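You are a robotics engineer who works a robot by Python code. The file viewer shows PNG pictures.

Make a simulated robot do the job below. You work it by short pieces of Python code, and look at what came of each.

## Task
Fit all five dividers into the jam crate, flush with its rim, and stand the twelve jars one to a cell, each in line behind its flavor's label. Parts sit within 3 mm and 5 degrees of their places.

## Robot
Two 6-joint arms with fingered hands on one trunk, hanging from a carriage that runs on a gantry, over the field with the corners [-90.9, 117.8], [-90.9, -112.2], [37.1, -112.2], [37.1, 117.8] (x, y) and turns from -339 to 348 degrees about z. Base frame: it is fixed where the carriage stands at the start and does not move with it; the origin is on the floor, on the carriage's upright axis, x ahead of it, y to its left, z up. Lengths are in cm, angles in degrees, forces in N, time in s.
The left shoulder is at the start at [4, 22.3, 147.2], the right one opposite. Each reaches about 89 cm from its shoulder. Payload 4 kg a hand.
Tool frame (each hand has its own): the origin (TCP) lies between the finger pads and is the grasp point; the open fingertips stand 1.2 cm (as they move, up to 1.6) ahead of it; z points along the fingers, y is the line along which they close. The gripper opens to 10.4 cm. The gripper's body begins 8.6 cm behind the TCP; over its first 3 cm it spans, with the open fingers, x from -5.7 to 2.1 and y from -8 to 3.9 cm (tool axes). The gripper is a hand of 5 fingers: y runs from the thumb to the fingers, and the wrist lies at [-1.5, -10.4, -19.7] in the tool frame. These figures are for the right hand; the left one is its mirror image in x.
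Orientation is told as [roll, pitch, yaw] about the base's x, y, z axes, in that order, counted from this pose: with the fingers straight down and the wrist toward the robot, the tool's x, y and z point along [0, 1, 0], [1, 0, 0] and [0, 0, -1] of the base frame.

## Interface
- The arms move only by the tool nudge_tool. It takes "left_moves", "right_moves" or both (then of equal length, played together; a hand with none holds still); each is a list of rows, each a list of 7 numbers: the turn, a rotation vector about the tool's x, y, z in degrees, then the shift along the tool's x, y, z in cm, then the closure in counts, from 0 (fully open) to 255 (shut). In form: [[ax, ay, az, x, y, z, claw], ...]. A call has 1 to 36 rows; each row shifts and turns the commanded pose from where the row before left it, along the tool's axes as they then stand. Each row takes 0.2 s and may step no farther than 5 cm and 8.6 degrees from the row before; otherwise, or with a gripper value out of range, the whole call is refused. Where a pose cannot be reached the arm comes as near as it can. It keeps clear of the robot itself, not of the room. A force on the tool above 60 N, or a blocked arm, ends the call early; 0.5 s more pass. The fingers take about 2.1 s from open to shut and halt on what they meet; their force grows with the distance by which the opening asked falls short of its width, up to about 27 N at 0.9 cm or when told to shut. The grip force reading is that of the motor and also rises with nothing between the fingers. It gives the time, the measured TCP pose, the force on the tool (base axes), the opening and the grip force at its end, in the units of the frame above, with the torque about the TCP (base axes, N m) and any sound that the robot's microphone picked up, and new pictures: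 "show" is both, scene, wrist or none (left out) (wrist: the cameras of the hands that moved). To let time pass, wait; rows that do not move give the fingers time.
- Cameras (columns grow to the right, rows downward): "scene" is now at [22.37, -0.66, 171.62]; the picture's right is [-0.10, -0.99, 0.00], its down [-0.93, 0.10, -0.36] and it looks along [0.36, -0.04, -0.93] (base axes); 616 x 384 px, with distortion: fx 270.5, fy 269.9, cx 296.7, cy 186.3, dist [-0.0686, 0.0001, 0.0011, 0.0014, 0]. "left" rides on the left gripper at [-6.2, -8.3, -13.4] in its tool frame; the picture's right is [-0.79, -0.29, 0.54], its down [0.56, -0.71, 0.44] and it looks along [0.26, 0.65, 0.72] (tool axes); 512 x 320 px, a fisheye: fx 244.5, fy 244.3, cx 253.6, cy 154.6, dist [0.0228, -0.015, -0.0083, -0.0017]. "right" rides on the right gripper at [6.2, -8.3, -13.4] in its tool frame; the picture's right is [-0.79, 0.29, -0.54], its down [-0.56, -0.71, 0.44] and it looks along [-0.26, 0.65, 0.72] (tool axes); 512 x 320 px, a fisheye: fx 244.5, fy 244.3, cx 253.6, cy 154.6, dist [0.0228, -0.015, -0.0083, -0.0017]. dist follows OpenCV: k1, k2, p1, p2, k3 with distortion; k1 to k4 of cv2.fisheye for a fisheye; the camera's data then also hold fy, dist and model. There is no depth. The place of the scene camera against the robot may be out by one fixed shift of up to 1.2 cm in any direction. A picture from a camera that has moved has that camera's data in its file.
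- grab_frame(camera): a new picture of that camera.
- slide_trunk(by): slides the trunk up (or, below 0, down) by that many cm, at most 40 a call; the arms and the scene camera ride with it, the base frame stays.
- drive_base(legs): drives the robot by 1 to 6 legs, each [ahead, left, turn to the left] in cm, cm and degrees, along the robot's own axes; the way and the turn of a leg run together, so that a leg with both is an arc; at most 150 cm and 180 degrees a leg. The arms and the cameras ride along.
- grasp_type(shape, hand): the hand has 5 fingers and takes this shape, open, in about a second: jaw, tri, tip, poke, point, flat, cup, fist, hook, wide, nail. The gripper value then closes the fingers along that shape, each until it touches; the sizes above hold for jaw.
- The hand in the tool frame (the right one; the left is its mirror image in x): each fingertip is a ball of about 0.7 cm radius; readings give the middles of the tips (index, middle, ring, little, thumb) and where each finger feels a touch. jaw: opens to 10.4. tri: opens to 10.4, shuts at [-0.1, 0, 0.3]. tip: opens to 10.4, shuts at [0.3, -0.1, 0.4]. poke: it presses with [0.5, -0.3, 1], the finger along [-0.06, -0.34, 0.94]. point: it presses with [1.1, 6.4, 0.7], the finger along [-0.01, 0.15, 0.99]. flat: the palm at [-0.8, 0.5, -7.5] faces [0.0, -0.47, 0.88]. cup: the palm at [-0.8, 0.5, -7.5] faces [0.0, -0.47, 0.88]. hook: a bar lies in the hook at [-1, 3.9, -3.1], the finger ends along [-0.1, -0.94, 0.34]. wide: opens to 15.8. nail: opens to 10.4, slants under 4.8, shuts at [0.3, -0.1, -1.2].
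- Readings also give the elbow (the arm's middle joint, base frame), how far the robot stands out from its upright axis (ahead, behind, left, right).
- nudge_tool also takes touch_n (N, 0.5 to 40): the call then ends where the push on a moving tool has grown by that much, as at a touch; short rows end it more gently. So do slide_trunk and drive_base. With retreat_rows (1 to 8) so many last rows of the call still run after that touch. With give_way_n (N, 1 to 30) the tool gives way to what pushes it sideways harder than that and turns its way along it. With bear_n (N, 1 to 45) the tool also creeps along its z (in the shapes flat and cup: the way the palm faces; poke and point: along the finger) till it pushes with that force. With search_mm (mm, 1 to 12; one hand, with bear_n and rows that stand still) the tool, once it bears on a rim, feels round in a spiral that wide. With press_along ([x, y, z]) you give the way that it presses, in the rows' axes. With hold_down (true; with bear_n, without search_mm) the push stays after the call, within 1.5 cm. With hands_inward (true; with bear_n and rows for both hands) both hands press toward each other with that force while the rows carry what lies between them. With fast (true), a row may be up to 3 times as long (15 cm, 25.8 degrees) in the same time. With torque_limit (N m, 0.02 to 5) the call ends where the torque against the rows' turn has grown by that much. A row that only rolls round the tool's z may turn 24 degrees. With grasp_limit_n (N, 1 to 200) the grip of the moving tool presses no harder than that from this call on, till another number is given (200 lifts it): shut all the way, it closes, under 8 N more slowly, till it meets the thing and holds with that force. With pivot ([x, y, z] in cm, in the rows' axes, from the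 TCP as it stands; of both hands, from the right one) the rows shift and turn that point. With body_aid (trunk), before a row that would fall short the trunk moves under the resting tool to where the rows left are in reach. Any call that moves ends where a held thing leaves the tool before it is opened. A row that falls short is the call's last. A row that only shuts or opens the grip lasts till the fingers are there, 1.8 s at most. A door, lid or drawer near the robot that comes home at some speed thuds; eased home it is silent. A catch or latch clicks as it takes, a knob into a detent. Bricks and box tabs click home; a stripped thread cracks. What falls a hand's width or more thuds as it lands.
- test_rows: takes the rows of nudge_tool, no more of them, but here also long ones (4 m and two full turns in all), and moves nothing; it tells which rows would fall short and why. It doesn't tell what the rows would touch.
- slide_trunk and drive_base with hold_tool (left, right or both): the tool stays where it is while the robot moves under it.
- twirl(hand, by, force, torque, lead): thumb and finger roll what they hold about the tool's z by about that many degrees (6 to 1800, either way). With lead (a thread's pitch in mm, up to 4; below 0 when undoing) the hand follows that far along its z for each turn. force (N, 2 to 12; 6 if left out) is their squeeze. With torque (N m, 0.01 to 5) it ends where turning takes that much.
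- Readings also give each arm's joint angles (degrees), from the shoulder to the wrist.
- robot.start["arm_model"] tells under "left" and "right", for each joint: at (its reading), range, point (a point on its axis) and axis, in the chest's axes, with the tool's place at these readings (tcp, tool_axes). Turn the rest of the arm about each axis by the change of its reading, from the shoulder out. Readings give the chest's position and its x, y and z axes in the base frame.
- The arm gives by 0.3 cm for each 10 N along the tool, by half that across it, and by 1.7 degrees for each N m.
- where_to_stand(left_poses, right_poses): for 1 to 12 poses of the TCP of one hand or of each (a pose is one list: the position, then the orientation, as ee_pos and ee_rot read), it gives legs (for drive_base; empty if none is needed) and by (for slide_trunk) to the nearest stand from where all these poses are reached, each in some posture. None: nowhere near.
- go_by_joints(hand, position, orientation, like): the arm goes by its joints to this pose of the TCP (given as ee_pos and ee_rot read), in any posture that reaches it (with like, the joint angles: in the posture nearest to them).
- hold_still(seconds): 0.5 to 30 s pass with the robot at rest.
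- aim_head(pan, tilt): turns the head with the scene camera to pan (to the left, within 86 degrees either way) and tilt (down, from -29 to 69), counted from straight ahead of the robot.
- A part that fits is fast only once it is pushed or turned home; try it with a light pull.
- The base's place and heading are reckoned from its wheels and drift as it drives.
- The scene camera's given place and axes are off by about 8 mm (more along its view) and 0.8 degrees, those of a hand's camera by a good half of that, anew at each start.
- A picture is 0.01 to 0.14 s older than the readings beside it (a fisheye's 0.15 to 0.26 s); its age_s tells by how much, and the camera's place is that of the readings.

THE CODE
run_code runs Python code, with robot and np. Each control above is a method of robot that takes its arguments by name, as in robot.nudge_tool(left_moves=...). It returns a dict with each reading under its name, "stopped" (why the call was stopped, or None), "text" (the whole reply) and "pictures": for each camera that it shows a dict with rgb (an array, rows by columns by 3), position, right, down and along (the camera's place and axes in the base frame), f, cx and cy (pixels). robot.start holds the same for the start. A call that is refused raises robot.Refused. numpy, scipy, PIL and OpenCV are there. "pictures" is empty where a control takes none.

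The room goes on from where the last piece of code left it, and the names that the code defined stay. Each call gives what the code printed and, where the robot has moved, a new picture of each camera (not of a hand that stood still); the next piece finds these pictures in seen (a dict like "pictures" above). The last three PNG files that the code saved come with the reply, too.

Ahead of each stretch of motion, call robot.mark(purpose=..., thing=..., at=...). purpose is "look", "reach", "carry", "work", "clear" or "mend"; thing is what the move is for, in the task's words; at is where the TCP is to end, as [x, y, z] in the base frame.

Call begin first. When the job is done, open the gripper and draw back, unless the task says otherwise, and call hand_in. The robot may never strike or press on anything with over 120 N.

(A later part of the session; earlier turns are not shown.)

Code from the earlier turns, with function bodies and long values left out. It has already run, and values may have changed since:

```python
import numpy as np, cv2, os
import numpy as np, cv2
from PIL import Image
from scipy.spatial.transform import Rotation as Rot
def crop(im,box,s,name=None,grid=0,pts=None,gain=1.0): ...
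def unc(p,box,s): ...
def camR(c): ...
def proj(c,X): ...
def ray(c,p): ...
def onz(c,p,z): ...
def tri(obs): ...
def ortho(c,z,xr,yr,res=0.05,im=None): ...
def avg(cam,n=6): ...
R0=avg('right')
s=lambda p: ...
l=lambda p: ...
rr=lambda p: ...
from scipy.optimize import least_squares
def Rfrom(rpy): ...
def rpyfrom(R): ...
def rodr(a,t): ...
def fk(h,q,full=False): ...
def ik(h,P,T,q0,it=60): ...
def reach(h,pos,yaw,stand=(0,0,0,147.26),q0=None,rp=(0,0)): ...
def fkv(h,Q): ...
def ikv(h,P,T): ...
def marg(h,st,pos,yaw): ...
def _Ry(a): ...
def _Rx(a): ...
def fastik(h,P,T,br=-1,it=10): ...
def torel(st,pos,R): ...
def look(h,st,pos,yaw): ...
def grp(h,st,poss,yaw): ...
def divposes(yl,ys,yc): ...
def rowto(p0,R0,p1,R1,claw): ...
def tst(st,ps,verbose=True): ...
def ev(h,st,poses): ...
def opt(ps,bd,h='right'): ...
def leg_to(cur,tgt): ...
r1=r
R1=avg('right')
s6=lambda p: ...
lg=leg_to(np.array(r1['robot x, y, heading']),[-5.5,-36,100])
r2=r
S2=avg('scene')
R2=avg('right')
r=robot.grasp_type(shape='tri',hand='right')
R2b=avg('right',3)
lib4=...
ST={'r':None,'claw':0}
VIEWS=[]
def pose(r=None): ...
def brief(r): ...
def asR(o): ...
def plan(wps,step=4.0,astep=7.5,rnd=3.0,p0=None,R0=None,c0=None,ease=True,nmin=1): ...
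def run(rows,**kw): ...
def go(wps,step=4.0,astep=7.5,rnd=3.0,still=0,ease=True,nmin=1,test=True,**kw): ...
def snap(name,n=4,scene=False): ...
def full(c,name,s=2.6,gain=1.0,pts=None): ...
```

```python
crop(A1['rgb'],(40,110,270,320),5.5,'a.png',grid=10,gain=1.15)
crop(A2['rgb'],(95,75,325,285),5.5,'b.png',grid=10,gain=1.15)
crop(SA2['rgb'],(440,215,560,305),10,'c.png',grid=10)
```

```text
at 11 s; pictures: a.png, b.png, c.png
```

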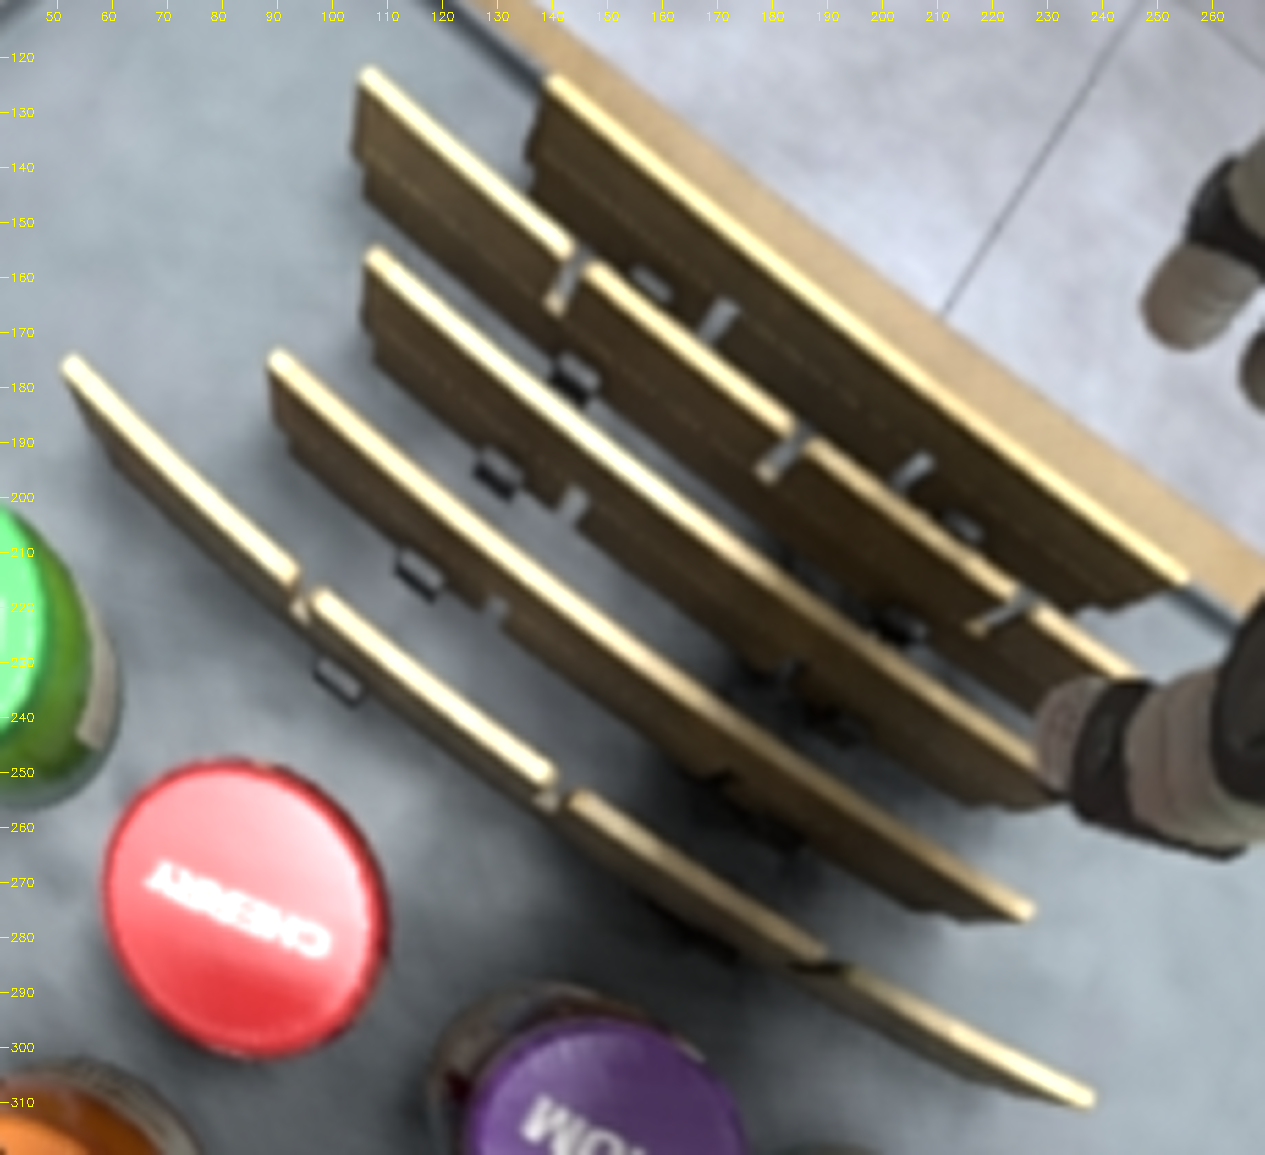

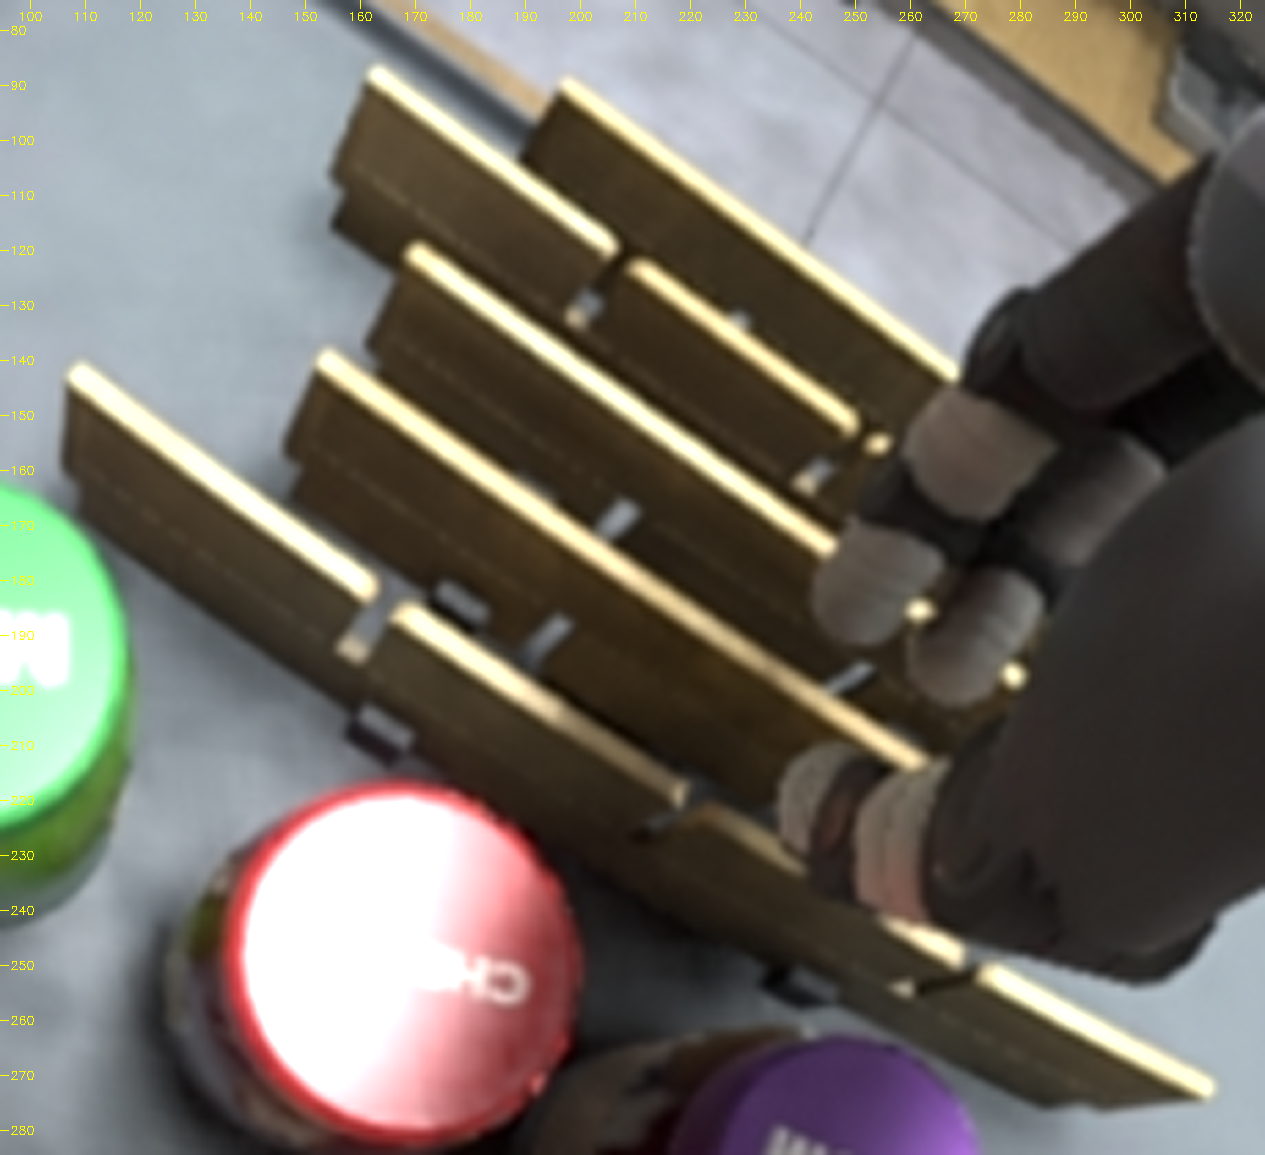

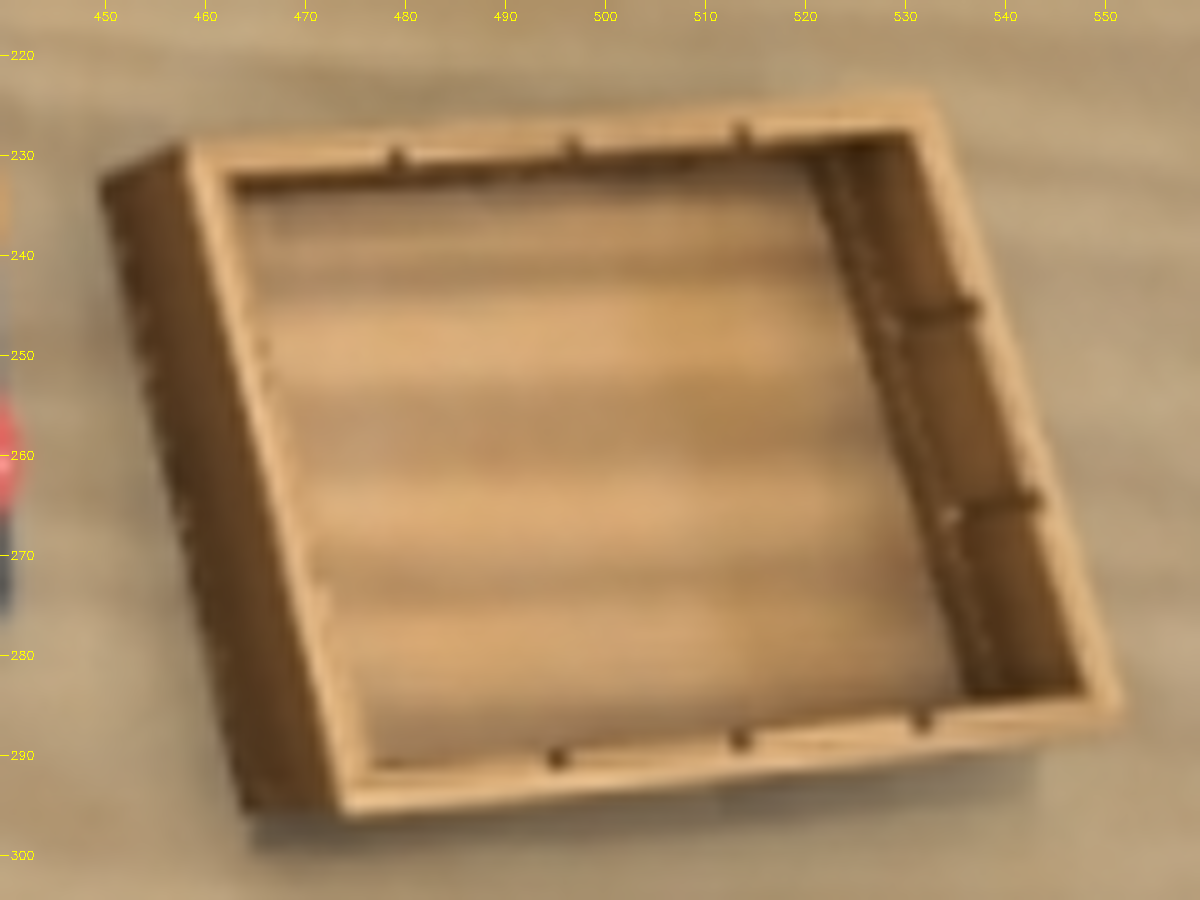

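```python
lib5=r'''
def adj(c,x):
    R=camR(c); d=dict(c); Rn=R@Rot.from_rotvec(np.radians(x[:3])).as_matrix()
    d['position']=c['position']+R@x[3:6]; d['right'],d['down'],d['along']=Rn.T
    if len(x)>6:
        d['f']=c['f']*(1+x[6]); d['fy']=c['fy']*(1+x[6]); d['cx']=c['cx']+x[7]; d['cy']=c['cy']+x[8]
    return d
def wadj(c,x):
    d=dict(c); Rw=Rot.from_rotvec(np.radians(x[:3])).as_matrix(); d['position']=c['position']+x[3:6]
    for k in('right','down','along'): d[k]=Rw@c[k]
    return d
'''
open('lib5.py','w').write(lib5); exec(lib5)
OBS=[]
def add(v,box,s,d,sig=0.4):
    for k,p in d.items(): OBS.append((v,k,unc(p,box,s),sig))
add('R2',(0,130),5,dict(d1a=(248,89),d1b=(738,624),d2a=(114,74),d2n1=(233,256),d2n2=(382,439),d2n3=(559,618),d2b=(763,795),d3a=(88,228),d3b=(589,805),d4b=(517,894),d5n1=(12,481),d5n2=(156,686),d5n3=(337,883)))
add('A1',(40,110),5.5,dict(d1a=(548,77),d1b=(1189,580),d2a=(363,70),d2n1=(579,258),d2n2=(801,441),d2n3=(1023,600),d3a=(369,251),d4a=(272,355),d4b=(1032,913),d5a=(66,360),d5n1=(304,589),d5n2=(562,787),d5n3=(835,963),d5b=(1094,1102)))
add('A2',(95,75),5.5,dict(d1a=(561,81),d2a=(370,70),d2n1=(623,255),d2n2=(864,435),d3a=(409,248),d4a=(320,355),d5a=(71,368),d5n1=(385,599),d5n2=(697,800),d5n3=(972,964),d5b=(1215,1090)))
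add('S2',(290,165),7,dict(d1a=(385,91),d1b=(780,125),d2a=(319,140),d2n1=(452,152),d2n2=(581,164),d2n3=(712,176),d2b=(845,188),d3a=(379,207),d3b=(784,243),d4a=(375,264),d4b=(785,302),d5a=(306,320),d5n1=(445,334),d5n2=(581,347),d5n3=(716,360),d5b=(849,373)))
for k in sorted(set(o[1] for o in OBS)):
    o=[(globals()[v],p) for v,kk,p,s_ in OBS if kk==k and v[0]!='S']
    if len(o)>1: X,e=tri(o); print(k,X.round(2),np.array(e).ravel())
# fingertips
for c in (A1,A2):
    p,R=pose(c['r']); T=p+np.array(c['r']['right_fingertips'])@R.T; print(proj(c,T[[0,1,4]]).round(1))
    print((c['position']-p)@R,(R.T@camR(c)).round(4))
p,R=pose(A2['r']); T=p+np.array(A2['r']['right_fingertips'])@R.T
crop(A2['rgb'],(220,140,310,250),10,'a.png',grid=10,gain=1.6,pts=proj(A2,T))
p,R=pose(A1['r']); T=p+np.array(A1['r']['right_fingertips'])@R.T
crop(A1['rgb'],(215,135,305,275),8,'b.png',grid=10,gain=1.6,pts=proj(A1,T))
```

```text
d1a [ 4.2  26.85 84.95] [-0.1   0.31  0.3  -0.46 -0.23  0.14]
d1b [23.66 26.39 84.96] [-0.01 -0.06  0.02  0.06]
d2a [ 1.   23.83 85.  ] [-0.01  0.33  0.11 -0.37 -0.13  0.02]
d2n1 [ 7.59 23.67 84.96] [-0.11 -0.36 -0.01 -0.19  0.18  0.59]
d2n2 [13.89 23.51 84.86] [-0.16 -0.13  0.22 -0.36 -0.03  0.5 ]
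d2n3 [20.12 23.45 84.8 ] [-0.04 -0.22  0.07  0.21]
d3a [ 4.07 20.69 84.99] [-0.05  0.17  0.11 -0.39 -0.07  0.22]
d4a [ 4.08 17.5  85.22] [-0.12 -0.27  0.15  0.29]
d4b [23.41 17.14 84.94] [-0.03 -0.17  0.06  0.17]
d5a [ 0.88 14.51 85.22] [-0.18 -0.37  0.23  0.42]
d5b [26.39 13.95 85.21] [-0.04 -0.12  0.06  0.12]
d5n1 [ 7.38 14.42 84.96] [-0.02  0.36 -0.17 -1.18  0.22  0.84]
d5n2 [13.64 14.29 84.98] [-0.27 -0.47  0.52 -0.16 -0.12  0.71]
d5n3 [19.92 14.12 84.98] [ 0.   -0.37 -0.28 -0.24  0.45  0.64]
[[253.4 164.2]
 [271.5 177. ]
 [234.2 247.3]]
[  6.0566059   -8.43989829 -13.45336545] [[-0.7896 -0.5579 -0.2553]
 [ 0.2895 -0.7057  0.6467]
 [-0.541   0.4367  0.7188]]
[[246.1 183.3]
 [263.8 194.6]
 [241.7 224.9]]
[  6.01531571  -8.3393596  -13.48774845] [[-0.7878 -0.5586 -0.2596]
 [ 0.2879 -0.7065  0.6465]
 [-0.5445  0.4346  0.7174]]
at 11 s; pictures: a.png, b.png
```

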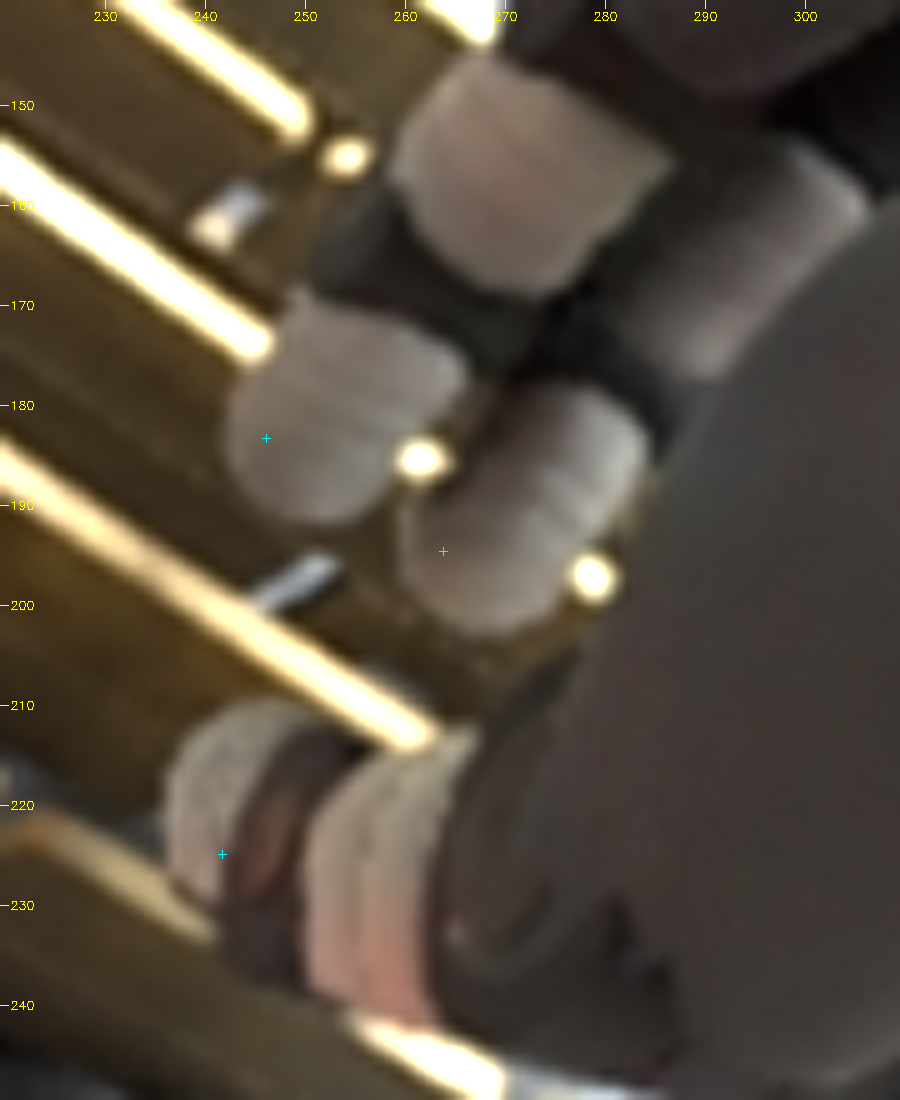

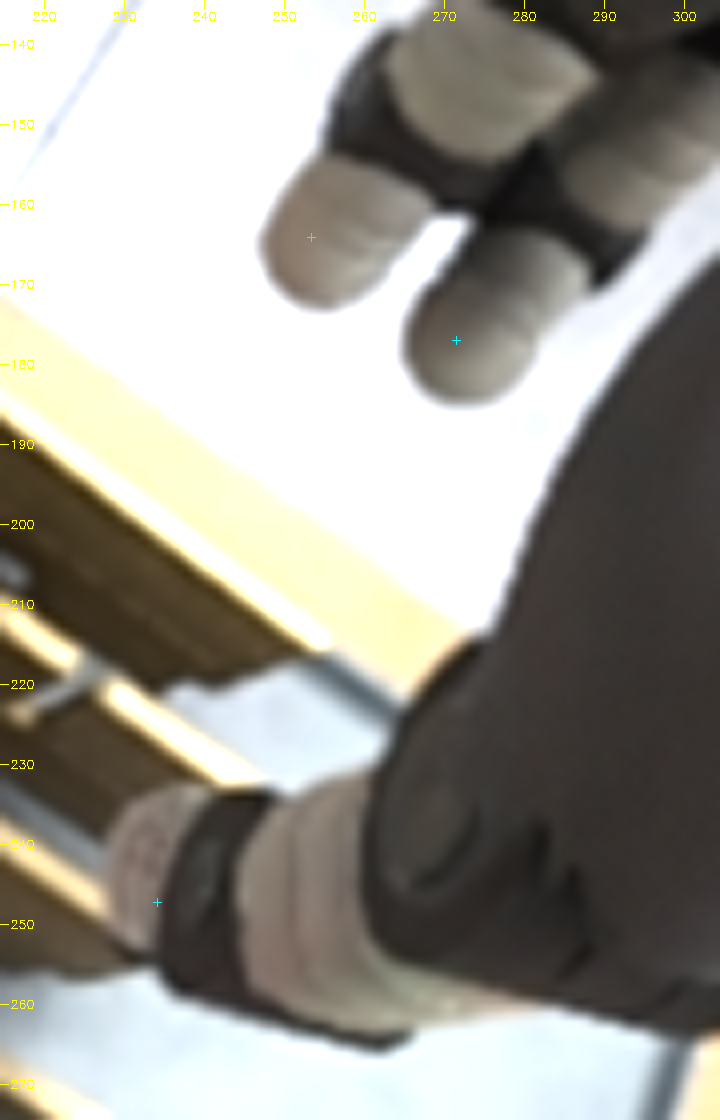

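```python
for i in range(3):
    g=robot.grab_frame(camera='right'); c=g['pictures']['right']; print([k for k in g.keys()][:8],c['position'],c['along'],c['age_s'])
print(A2['position'],A2['along'])
print(seen['right']['position'],seen['right']['along'])
print(open('now.json').read()[:1500] if os.path.getsize('now.json')<5000 else 'big')
for c in (R0,R1,R2,A1,A2):
    p,R=pose(c['r']); print(((c['position']-p)@R).round(2),(R.T@camR(c)).round(4).ravel())
```

```text
['stopped', 'text', 'taken', 'pictures'] [  7.     5.05 105.52] [ 0.2487  0.6478 -0.72  ] 0.203
['stopped', 'text', 'taken', 'pictures'] [  7.     5.05 105.52] [ 0.2487  0.6478 -0.72  ] 0.203
['stopped', 'text', 'taken', 'pictures'] [  7.     5.05 105.52] [ 0.2487  0.6478 -0.72  ] 0.203
[  7.     5.05 105.52] [ 0.2487  0.6478 -0.72  ]
[  7.     5.05 105.52] [ 0.2487  0.6478 -0.72  ]
{"scene": "pics/174_scene", "right": "pics/174_right", "left": "pics/174_left"}
[  6.13  -8.12 -13.34] [-0.7879 -0.5585 -0.2593  0.2881 -0.7065  0.6464 -0.5442  0.4346  0.7176]
[  6.07  -8.36 -13.42] [-0.7887 -0.5579 -0.2582  0.2877 -0.7062  0.6469 -0.5432  0.436   0.7175]
[  6.08  -8.3  -13.51] [-0.7878 -0.5601 -0.2564  0.2903 -0.7047  0.6474 -0.5433  0.4356  0.7177]
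[  6.06  -8.44 -13.45] [-0.7896 -0.5579 -0.2553  0.2895 -0.7057  0.6467 -0.541   0.4367  0.7188]
[  6.02  -8.34 -13.49] [-0.7878 -0.5586 -0.2596  0.2879 -0.7065  0.6465 -0.5445  0.4346  0.7174]
at 11 s; pictures: none, as the robot has not moved
```

```python
lib6=r'''
from scipy.ndimage import map_coordinates, gaussian_filter, gaussian_filter1d
def samp(im,uv,order=3):
    im=np.asarray(im,np.float32); sh=uv.shape[:-1]
    u=uv[...,0].astype(np.float32).reshape(sh[0],-1); v=uv[...,1].astype(np.float32).reshape(sh[0],-1)
    o=cv2.remap(im,u,v,cv2.INTER_CUBIC,borderMode=cv2.BORDER_REPLICATE); return o.reshape(sh+o.shape[2:])
def edgefind(c,uv,n,w=3.0,pol=0,im=None):
    t=np.arange(-w,w+1e-6,0.1); im=c['rgb'] if im is None else im
    pr=samp(im,uv[:,None,:]+t[None,:,None]*n[:,None,:])
    if pr.ndim==2: pr=pr[...,None]
    g=gaussian_filter1d(pr,5,axis=1,order=1,mode='nearest')*10
    s=np.linalg.norm(g,axis=2) if pol==0 else pol*g.sum(2)/np.sqrt(g.shape[2])
    k=s[:,3:-3].argmax(1)+3; st=s[np.arange(len(k)),k]; ok=(k>3)&(k<len(t)-4)
    return uv+t[k][:,None]*n,np.where(ok,st,0)
def circ(cx,cy,z,r,a): return np.stack([cx+r*np.cos(a),cy+r*np.sin(a),np.full(len(a),z)],1)
'''
open('lib6.py','w').write(lib6); exec(lib6)
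o=[(A1,unc((72,578),(0,0),2.6)),(A2,unc((226,503),(0,0),2.6))]; print('mint',tri(o))
o=[(A1,unc((220,716),(0,0),2.6)),(A2,unc((437,651),(0,0),2.6))]; print('cherry',tri(o))
X=tri(o)[0]
for c,p in((A2,(637,757)),(A2,(805,808)),(A2,(66,353))): print(onz(c,unc(p,(0,0),2.6),X[2]))
a=np.linspace(0,2*np.pi,40)
for rr_ in(2.3,):
    pts=proj(A2,circ(X[0],X[1],X[2],rr_,a)); crop(A2['rgb'],(0,90,340,320),3.8,'a.png',grid=20,pts=pts)
for k,p in dict(d5a_low=(65,470),d2a_sh=(330,178),d2a_bot=(330,225),d5b_bot=(1045,1108),d5b_sh=(1105,1110)).items():
    r_=ray(A2,unc(p,(95,75),5.5))[0]; y={'5a':14.3,'2a':23.6,'5b':13.75}[k[1:3]]; print(k,(A2['position']+r_*(y-A2['position'][1])/r_[1]).round(2))
```

```text
mint (array([ 2.89461996,  8.98924072, 87.77107407]), [array([-0.34, -0.74]), array([0.48, 0.9 ])])
cherry (array([10.01354701,  8.8269055 , 87.35663589]), [array([-0.17, -0.5 ]), array([0.25, 0.59])])
[[17.06531792  8.62625876 87.35663589]]
[[24.62057546  9.01106923 87.35663589]]
[[-4.53472347  9.37475596 87.35663589]]
d5a_low [ 1.05 14.3  81.97]
d2a_sh [ 1.16 23.6  81.63]
d2a_bot [ 1.58 23.6  80.2 ]
d5b_bot [25.77 13.75 80.39]
d5b_sh [26.25 13.75 81.96]
at 11 s; pictures: a.png
```

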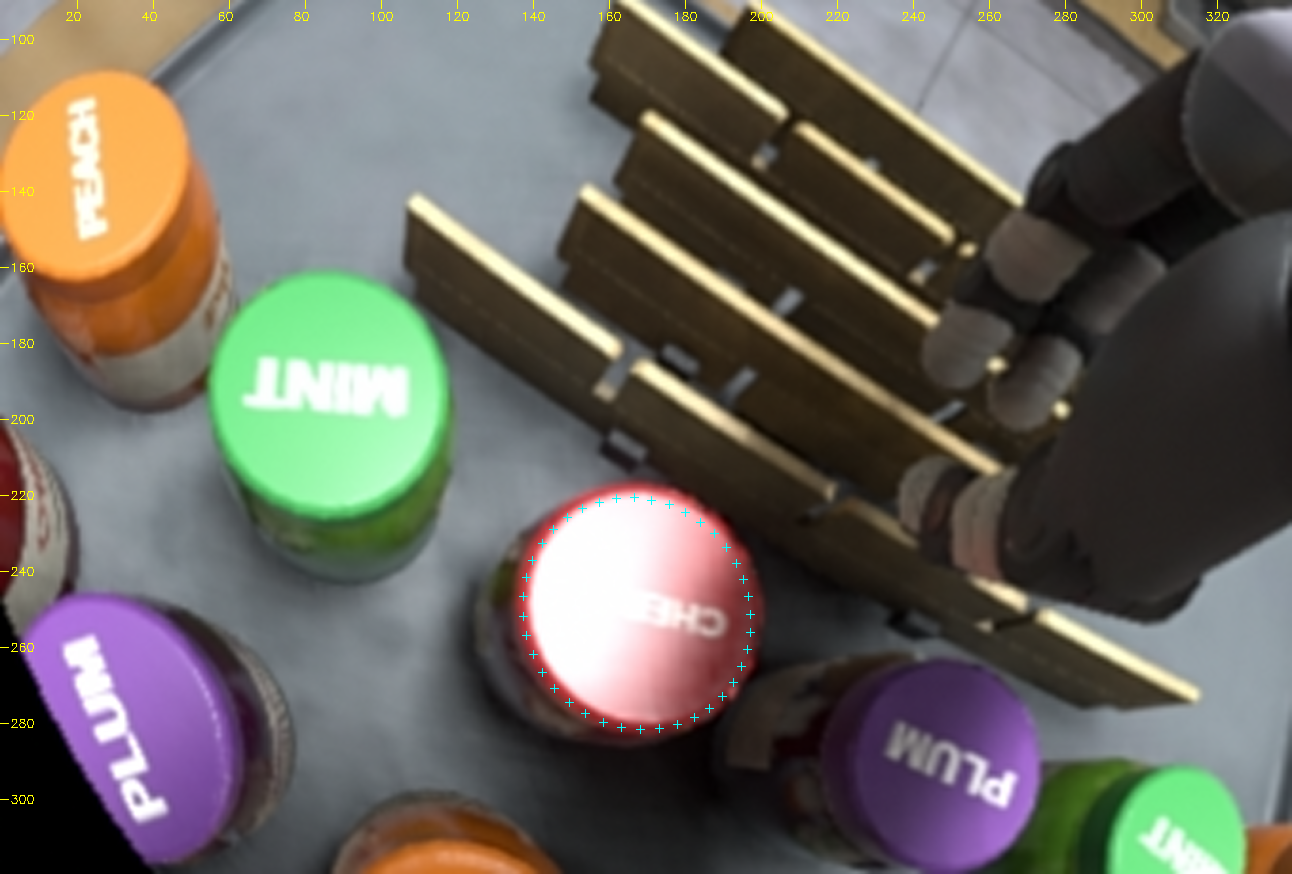

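```python
CT=np.array([6.15,-8.3,-13.42]); CR=np.mean([pose(c['r'])[1].T@camR(c) for c in (R0,R1,R2,A1,A2)],0); u_,_,vt=np.linalg.svd(CR); CR=u_@vt
TC=dict(A2); TC['position']=CT; TC['right'],TC['down'],TC['along']=CR.T
R2b['r']=dict(r2); R2b['r']['right_fingertips']=[[1.13, 5.85, 0.31], [-0.98, 5.84, 0.34], [-2.59, -0.8, -5.05], [-4.22, -1.02, -5.66], [-0.03, -5.92, 0.24]]
def sphere_outline(c,X,r,n=24):
    d=X-c['position']; D=np.linalg.norm(d); d=d/D; a=np.cross(d,[0,0,1.]); a/=np.linalg.norm(a); b=np.cross(d,a); t=np.linspace(0,2*np.pi,n,endpoint=False)
    return proj(c,X+r*(np.cos(t)[:,None]*a+np.sin(t)[:,None]*b))
tiles=[]
for c in (R2b,A1,A2):
    row=[]
    for i in (0,1,4):
        X=np.array(c['r']['right_fingertips'][i]); q=proj(TC,X)[0]; x0,y0=int(q[0])-20,int(q[1])-20
        row.append(crop(c['rgb'],(x0,y0,x0+42,y0+42),10,grid=10,gain=1.3,pts=np.vstack([q,sphere_outline(TC,X,0.7)]))); print(i,q.round(1),(x0,y0))
    tiles.append(np.hstack(row))
Image.fromarray(np.vstack(tiles)).save('a.png')
```

```text
0 [260.6 140.1] (240, 120)
1 [279.6 154.5] (259, 134)
4 [221.9 286.1] (201, 266)
0 [253.4 165.8] (233, 145)
1 [271.6 178.6] (251, 158)
4 [234.2 249.6] (214, 229)
0 [248.3 184.6] (228, 164)
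1 [266.  195.9] (245, 175)
4 [244.1 226.4] (224, 206)
at 11 s; pictures: a.png
```

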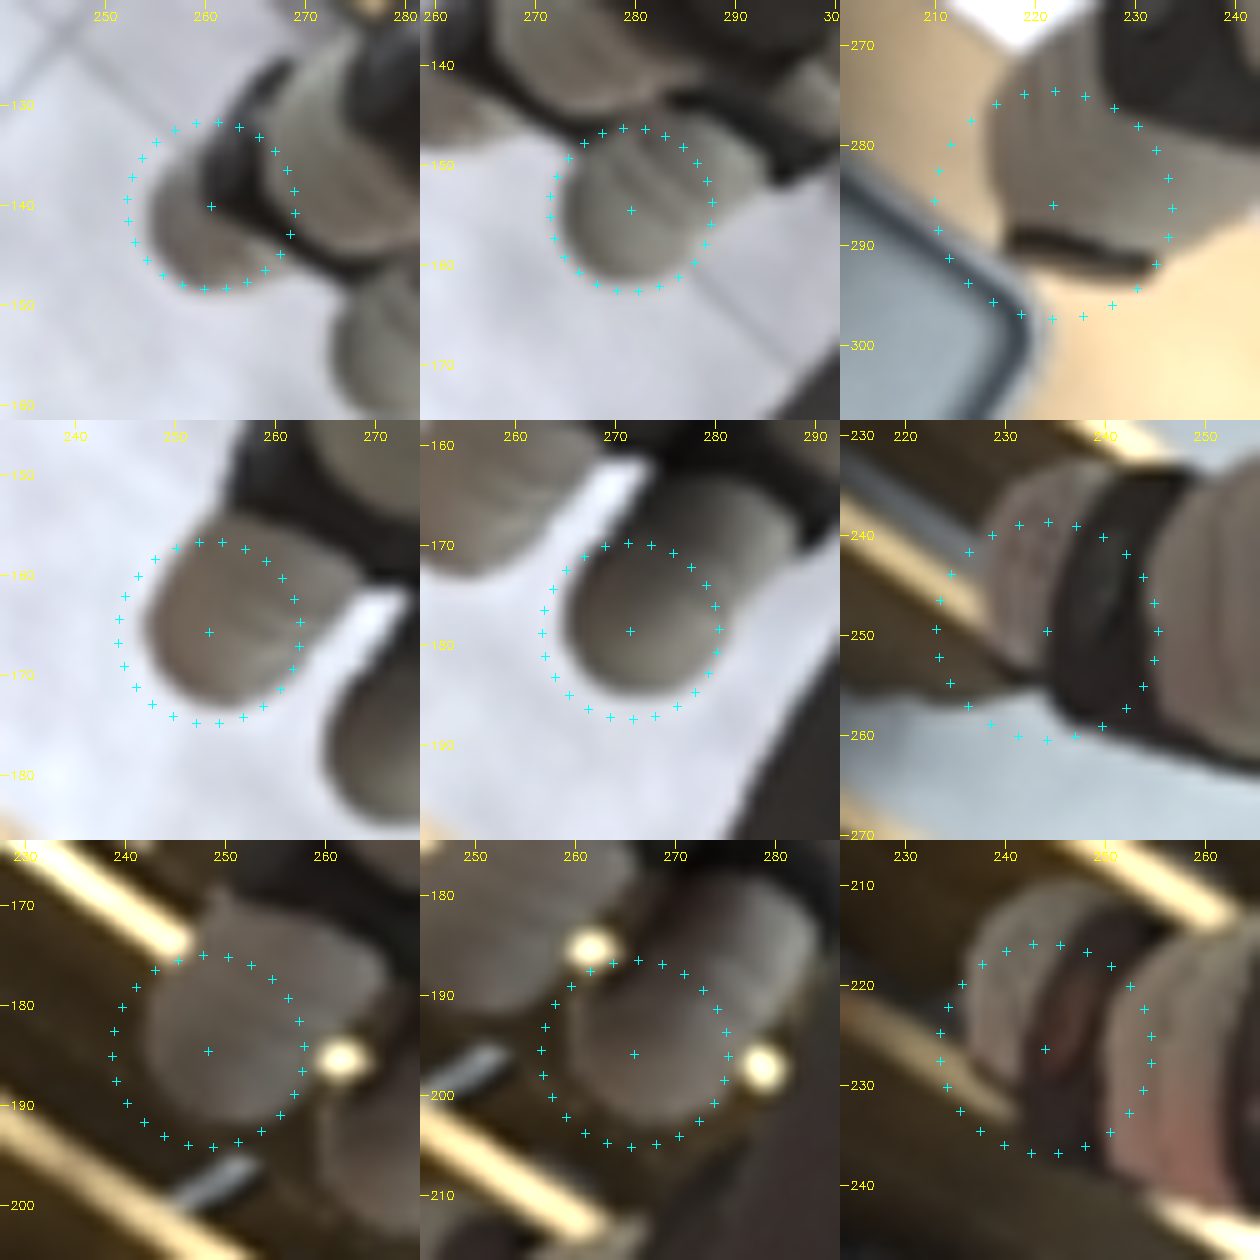

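```python
from scipy.sparse import lil_matrix
HM=np.zeros((320,512),np.uint8)
cv2.fillPoly(HM,[np.array([(238,185),(250,130),(300,95),(335,82),(400,105),(470,135),(512,115),(512,320),(415,320),(355,245),(310,265),(250,295),(210,300),(210,270),(225,235),(232,205)])],255)
yy,xx=np.mgrid[:320,:512]; HM[np.hypot(xx-254,yy-155)>268]=255
def gray(c): return np.clip(c['rgb'].mean(2),0,255).astype(np.uint8)
def track(ca,cb,n=250,zmax=None):
    # far features: warp b to a by rotation, then KLT
    uv=np.stack([xx.ravel(),yy.ravel()],1); d=ray(ca,uv); q=proj(cb,ca['position']+d*220).reshape(320,512,2).astype(np.float32)
    ga=gray(ca); gb=cv2.remap(gray(cb),q[...,0],q[...,1],cv2.INTER_CUBIC); mb=cv2.remap(HM,q[...,0],q[...,1],cv2.INTER_NEAREST,borderValue=255)
    P=ca['position']+d*((80-ca['position'][2])/np.minimum(d[:,2],-1e-3))[:,None]
    tab=((P[:,0]>-22)&(P[:,0]<95)&(P[:,1]<38)).reshape(320,512)
    m=((HM==0)&(mb==0)&~tab).astype(np.uint8); m=cv2.erode(m,np.ones((13,13)))
    p=cv2.goodFeaturesToTrack(ga,n,0.03,8,mask=m)
    p2,s,e=cv2.calcOpticalFlowPyrLK(ga,gb,p,None,winSize=(13,13),maxLevel=1); p3,s3,e=cv2.calcOpticalFlowPyrLK(gb,ga,p2,None,winSize=(13,13),maxLevel=1)
    ok=(s[:,0]==1)&(np.linalg.norm(p3-p,axis=2)[:,0]<0.15)
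    p=p[ok,0]; p2=p2[ok,0]; return p,proj(cb,ca['position']+ray(ca,p2)*220)
FAR=[('R2','A1')+track(R2,A1),('A1','A2')+track(A1,A2)]
print([len(f[2]) for f in FAR])
TIPS=[]
for c,ds in((R2b,[(1,0.7),(0.7,-0.7),(4.5,-4)]),(A1,[(1.8,-1),(1.5,-1.6),(4,-5)]),(A2,[(2.6,-1.6),(2.5,-1.6),(3,-5.5)])):
    for i,d in zip((0,1,4),ds):
        X=np.array(c['r']['right_fingertips'][i]); TIPS.append((X,proj(TC,X)[0]+d,3.0 if i==4 else 1.2))
def epi(ca,cb,pa,pb):
    ra=ray(ca,pa); rb=ray(cb,pb); t=cb['position']-ca['position']; n=np.cross(t,ra); n/=np.linalg.norm(n,axis=1)[:,None]; return (n*rb).sum(1)*244
def BA(OBS,FAR,TIPS,intr=False,sp=0.07,sr=0.1):
    vs=sorted(set(o[0] for o in OBS)|set(f[0] for f in FAR)|set(f[1] for f in FAR)); hv=[v for v in vs if v[0]!='S']
    ks=[k for k in sorted(set(o[1] for o in OBS)) if sum(o[1]==k for o in OBS)>1]; ob=[o for o in OBS if o[1] in ks]
    X0=np.array([tri([(globals()[o[0]],o[2]) for o in ob if o[1]==k])[0] for k in ks])
    byv={v:(np.array([ks.index(o[1]) for o in ob if o[0]==v],int),np.array([o[2] for o in ob if o[0]==v]),np.array([o[3] for o in ob if o[0]==v])) for v in vs}
    def cams(x):
        C={v:wadj(adj(globals()[v],x[:9]),x[15+6*i:21+6*i]) for i,v in enumerate(hv)}
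        C.update({v:adj(globals()[v],x[9:15]) for v in vs if v[0]=='S'}); return C
    n0=15+6*len(hv)
    def res(x):
        C=cams(x); X=x[n0:].reshape(-1,3); out=[]
        for v in vs:
            i,p,s=byv[v]
            if len(i): out.append(((proj(C[v],X[i])-p)/s[:,None]).ravel())
        for a,b,pa,pb in FAR: out.append(epi(C[a],C[b],pa,pb)/0.35)
        tc=adj(TC,x[:9]); out.append(np.concatenate([(proj(tc,t[0])[0]-t[1])/t[2] for t in TIPS]))
        k=1 if intr else 1e-3
        out.append(x[:15]/np.r_[[0.3]*3,[0.27]*3,0.005*k,1.5*k,1.5*k,[0.6]*3,[1.0]*3]); out.append(x[15:n0]/np.tile([sr]*3+[sp]*3,len(hv)))
        if 'd1a' in ks:
            z=np.array([X[i,2] for i,k in enumerate(ks) if k[0]=='d' and len(k)<=4]); out.append((z-z.mean())/0.03)
        return np.concatenate(out)
    r=least_squares(res,np.r_[np.zeros(n0),X0.ravel()],loss='soft_l1',f_scale=1.5,x_scale='jac',max_nfev=30)
    sd=np.sqrt(np.diag(np.linalg.inv(r.jac.T@r.jac)))
    print('rms',np.sqrt(np.mean(r.fun**2)).round(2),'hand',r.x[:9].round(3),'sd',sd[:9].round(2)); print('scene',r.x[9:15].round(2))
    for i,v in enumerate(hv): print(v,r.x[15+6*i:21+6*i].round(2))
    return r.x,dict(zip(ks,r.x[n0:].reshape(-1,3))),cams(r.x)
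for intr in(False,True):
    x,PT,CAM=BA(OBS,FAR,TIPS,intr); print({k:v.round(2).tolist() for k,v in PT.items()})
```

```text
[59, 72]
rms 0.68 hand [ 0.019  0.085  0.246 -0.176  0.067 -0.411  0.     0.    -0.   ] sd [0.21 0.18 0.18 0.07 0.08 0.24 0.   0.   0.  ]
scene [ 0.5  -0.58  0.23  0.3  -1.09  0.94]
A1 [ 0.09 -0.01 -0.05 -0.02 -0.    0.02]
A2 [-0.07  0.06  0.05  0.03 -0.04  0.  ]
R2 [ 0.01 -0.05 -0.02 -0.    0.03 -0.02]
{'d1a': [3.99, 26.64, 85.04], 'd1b': [23.53, 26.11, 85.04], 'd2a': [0.75, 23.65, 85.04], 'd2b': [26.58, 22.92, 85.04], 'd2n1': [7.38, 23.45, 85.03], 'd2n2': [13.71, 23.22, 85.02], 'd2n3': [19.95, 23.14, 85.03], 'd3a': [3.83, 20.46, 85.03], 'd3b': [23.33, 19.89, 85.04], 'd4a': [3.78, 17.36, 85.03], 'd4b': [23.23, 16.84, 85.04], 'd5a': [0.51, 14.34, 85.03], 'd5b': [26.38, 13.63, 85.04], 'd5n1': [7.14, 14.15, 85.03], 'd5n2': [13.43, 13.99, 85.03], 'd5n3': [19.74, 13.79, 85.03]}
rms 0.67 hand [ 0.066  0.119  0.263 -0.158  0.052 -0.436  0.001  0.365 -0.385] sd [0.24 0.25 0.19 0.08 0.1  0.25 0.   1.07 1.1 ]
scene [ 0.5  -0.58  0.24  0.31 -1.08  0.99]
A1 [ 0.09 -0.01 -0.05 -0.02 -0.    0.03]
A2 [-0.06  0.06  0.05  0.02 -0.04  0.  ]
R2 [ 0.   -0.04 -0.02 -0.    0.04 -0.02]
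{'d1a': [4.0, 26.64, 85.03], 'd1b': [23.52, 26.1, 85.04], 'd2a': [0.75, 23.65, 85.04], 'd2b': [26.57, 22.91, 85.03], 'd2n1': [7.38, 23.44, 85.03], 'd2n2': [13.71, 23.21, 85.02], 'd2n3': [19.94, 23.13, 85.03], 'd3a': [3.83, 20.46, 85.03], 'd3b': [23.32, 19.88, 85.03], 'd4a': [3.78, 17.36, 85.03], 'd4b': [23.22, 16.83, 85.04], 'd5a': [0.51, 14.34, 85.03], 'd5b': [26.37, 13.63, 85.04], 'd5n1': [7.13, 14.15, 85.03], 'd5n2': [13.43, 13.99, 85.03], 'd5n3': [19.73, 13.79, 85.03]}
at 11 s; pictures: none, as the robot has not moved
```

```python
XH=x[:9].copy(); XS=x[9:15].copy()
def gam(im,g=0.6): return 255*(np.clip(im,0,255)/255)**g
bx=(235,95,335,215)
Image.fromarray(np.hstack([crop(gam(c['rgb'],0.75),bx,6.3,grid=10) for c in (R2b,A1)])).save('a.png')
crop(gam(A2['rgb'],0.55),(230,95,350,260),7,'b.png',grid=10)
Image.fromarray(np.hstack([crop(gam(S2['rgb'],0.9),(405,105,475,185),9,grid=10),crop(gam(S2['rgb'],0.9),(95,140,165,220),9,grid=10)])).save('c.png')
```

```text
at 11 s; pictures: a.png, b.png, c.png
```

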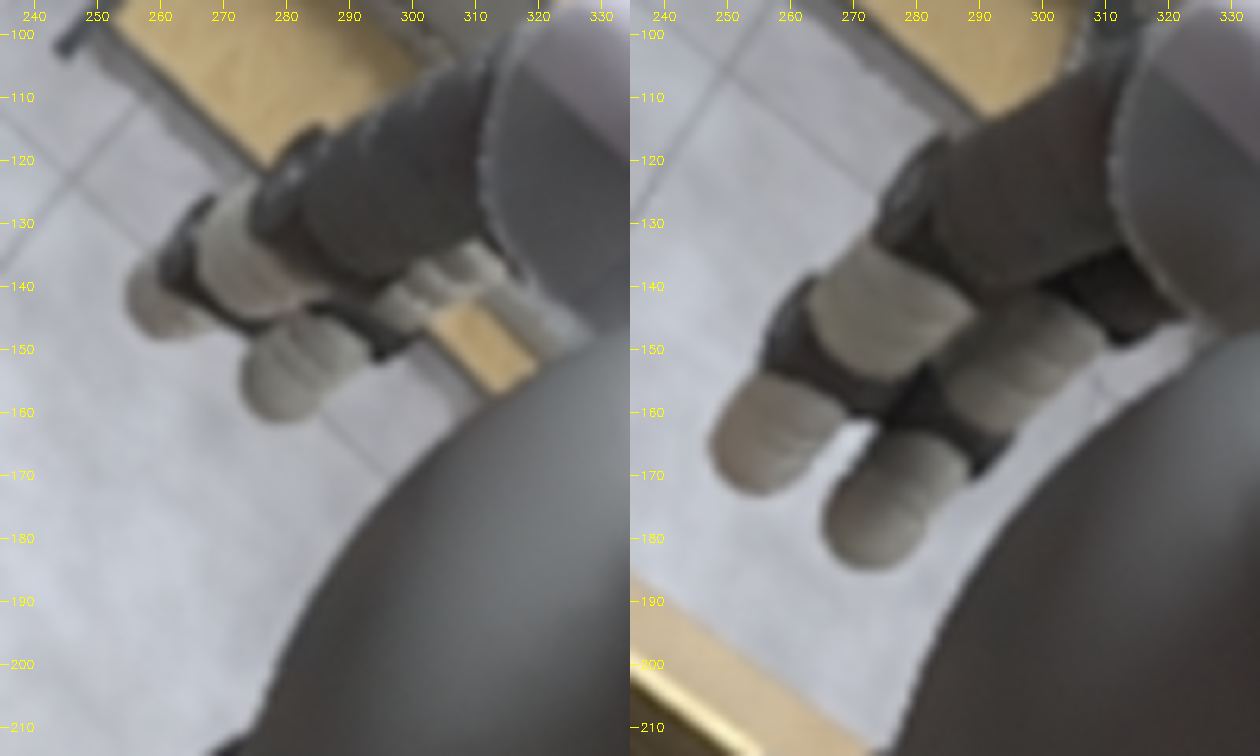

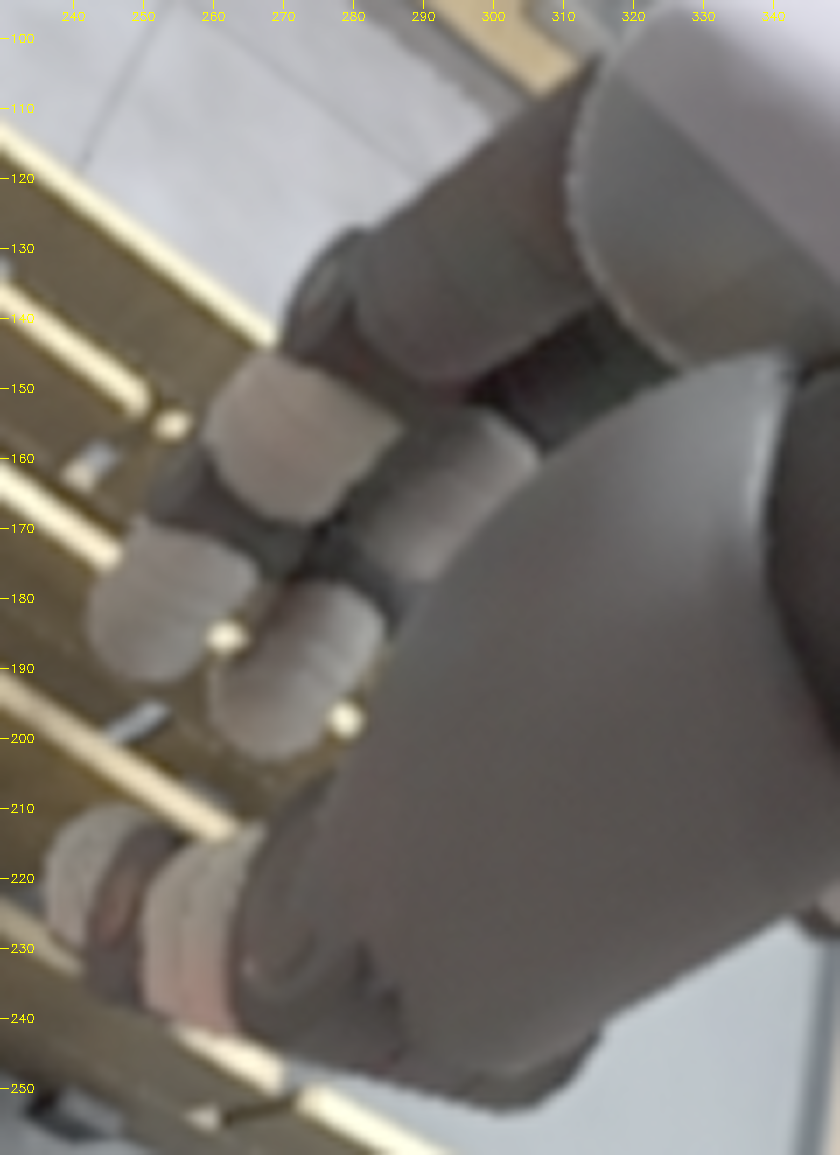

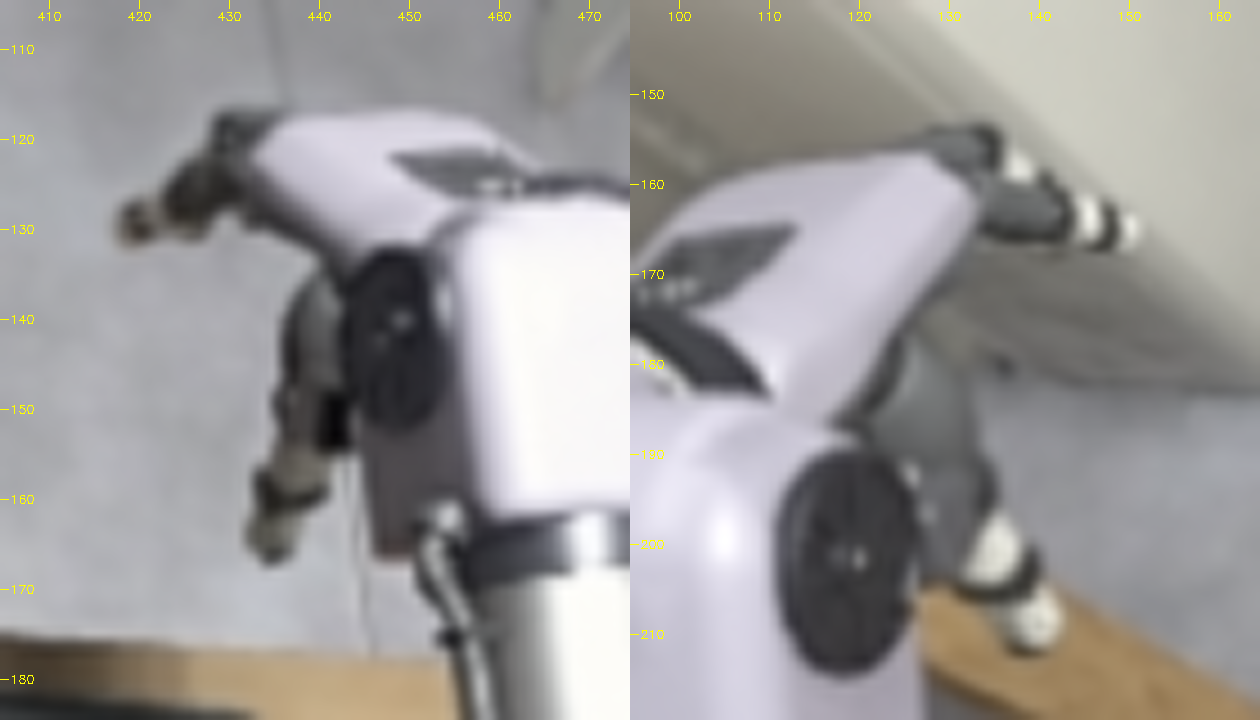

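```python
tc=adj(TC,XH); print(tc['position'])
def onx(p,xv):
    r_=ray(tc,p)[0]; return (tc['position']+r_*(xv-tc['position'][0])/r_[0]).round(2)
for nm,ps_ in (('open',[(280.3,153.8),(290,146),(306,137)]),('A1',[(273,177),(284,163),(306,142)]),('A2',[(268.5,194.3),(281,176),(303,154)])):
    q=[onx(p,-0.98) for p in ps_]; print('mid',nm,q,np.linalg.norm(np.diff(q,axis=0),axis=1).round(2))
for nm,ps_,xs in (('open',[(261.6,140.8),(269,137),(287,128)],(1.13,1.15,1.17)),('A1',[(255.2,164.8),(265,151),(284,132)],(.85,.93,1.03)),('A2',[(250.9,183),(262,166),(282,143)],(.67,.78,.93))):
    q=[onx(p,xv) for p,xv in zip(ps_,xs)]; print('idx',nm,q,np.linalg.norm(np.diff(q,axis=0),axis=1).round(2))
for nm,ps_ in (('open',[(226,282),(243,272),(283,247)]),('A1',[(238,244.6),(249,246),(283,243)]),('A2',[(247,221),(254,226),(284,230)])):
    q=[onx(p,0) for p in ps_]; print('thumb',nm,q,np.linalg.norm(np.diff(q,axis=0),axis=1).round(2))
```

```text
[  6.35744835  -8.66420233 -13.62410433]
mid open [array([-0.98,  5.88,  0.42]), array([-0.98,  6.01, -0.87]), array([-0.98,  5.65, -2.94])] [1.3 2.1]
mid A1 [array([-0.98,  3.24,  0.46]), array([-0.98,  4.16, -0.65]), array([-0.98,  4.97, -3.07])] [1.44 2.55]
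mid A2 [array([-0.98,  1.45,  0.32]), array([-0.98,  2.75, -0.75]), array([-0.98,  3.72, -3.01])] [1.68 2.46]
idx open [array([1.13, 5.72, 0.33]), array([ 1.15,  5.23, -0.97]), array([ 1.17,  4.26, -3.55])] [1.39 2.76]
idx A1 [array([0.85, 3.22, 0.44]), array([ 0.93,  4.01, -0.66]), array([ 1.03,  4.37, -3.01])] [1.36 2.38]
idx A2 [array([0.67, 1.49, 0.39]), array([ 0.78,  2.5 , -0.74]), array([ 0.93,  3.28, -3.02])] [1.52 2.41]
thumb open [array([ 0.  , -5.93,  0.15]), array([ 0.  , -5.33, -1.51]), array([ 0.  , -4.25, -4.58])] [1.77 3.25]
thumb A1 [array([ 0.  , -3.27,  0.36]), array([ 0.  , -3.62, -1.19]), array([ 0.  , -4.02, -4.5 ])] [1.59 3.33]
thumb A2 [array([ 0.  , -1.47,  0.27]), array([ 0.  , -2.17, -0.97]), array([ 0.  , -3.25, -4.3 ])] [1.42 3.5 ]
at 11 s; pictures: none, as the robot has not moved
```

```python
def campose(c):
    R=camR(c)@CR.T; return c['position']-R@CT,R
def pose(r=None):
    if r is None and ST.get('cam') is not None and ST['cam']['r'] is ST['r']: return campose(ST['cam'])
    r=r or ST['r']; return np.array(r['right_ee_pos'],float),Rfrom(r['right_ee_rot'])
_snap=snap
def snap(name,n=4,scene=False):
    c=_snap(name,n,scene); ST['cam']=c; p,R=campose(c); print(name,'cam-based pose',p.round(2),rpyfrom(R).round(2)); return c
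ST['cam']=A2; print(pose()[0],rpyfrom(pose()[1]))
robot.mark(purpose='reach',thing='long divider',at=[13.4,13.95,84.7])
go([([13.43,13.95,86.6],88.4,219)],step=2.0,still=2); snap('A3')
c=adj(A3,XH); pts=proj(c,np.array([PT[k] for k in PT]))
full(A3,'a.png',pts=pts); crop(gam(A3['rgb'],0.7),(200,150,330,270),9,'b.png',grid=10,pts=pts)
```

```text
[12.99655274 13.37497597 92.04613528] [ 0.50629056  0.00031247 90.23865281]
t 12.4 stop: None pos [13.45, 13.89, 86.51] rot [-0.5, 0.2, 88.5] F [0.5, -0.6, 0.3] T [0.03, 0.01, -0.01] w 1.66 g 0.0
    right_mean force: [0.06, -0.19, 0.17]
    right_fingertips: [[0.67, 1.49, 0.44], [-1.01, 1.56, 0.28], [-2.6, -0.75, -5.46], [-4.18, -1.01, -6.15], [-0.07, -1.41, 0.29]]
    right_joint angles: [-3.9, -2.4, 0.0, 85.5, -12.9, -45.9, 16.9]
    right joints allow a turn about the tool's z of: [150.0, -160.0]
A3 cam-based pose [13.58 13.9  86.55] [-0.29  0.18 88.44]
at 12 s; pictures: scene, right, a.png, b.png
```

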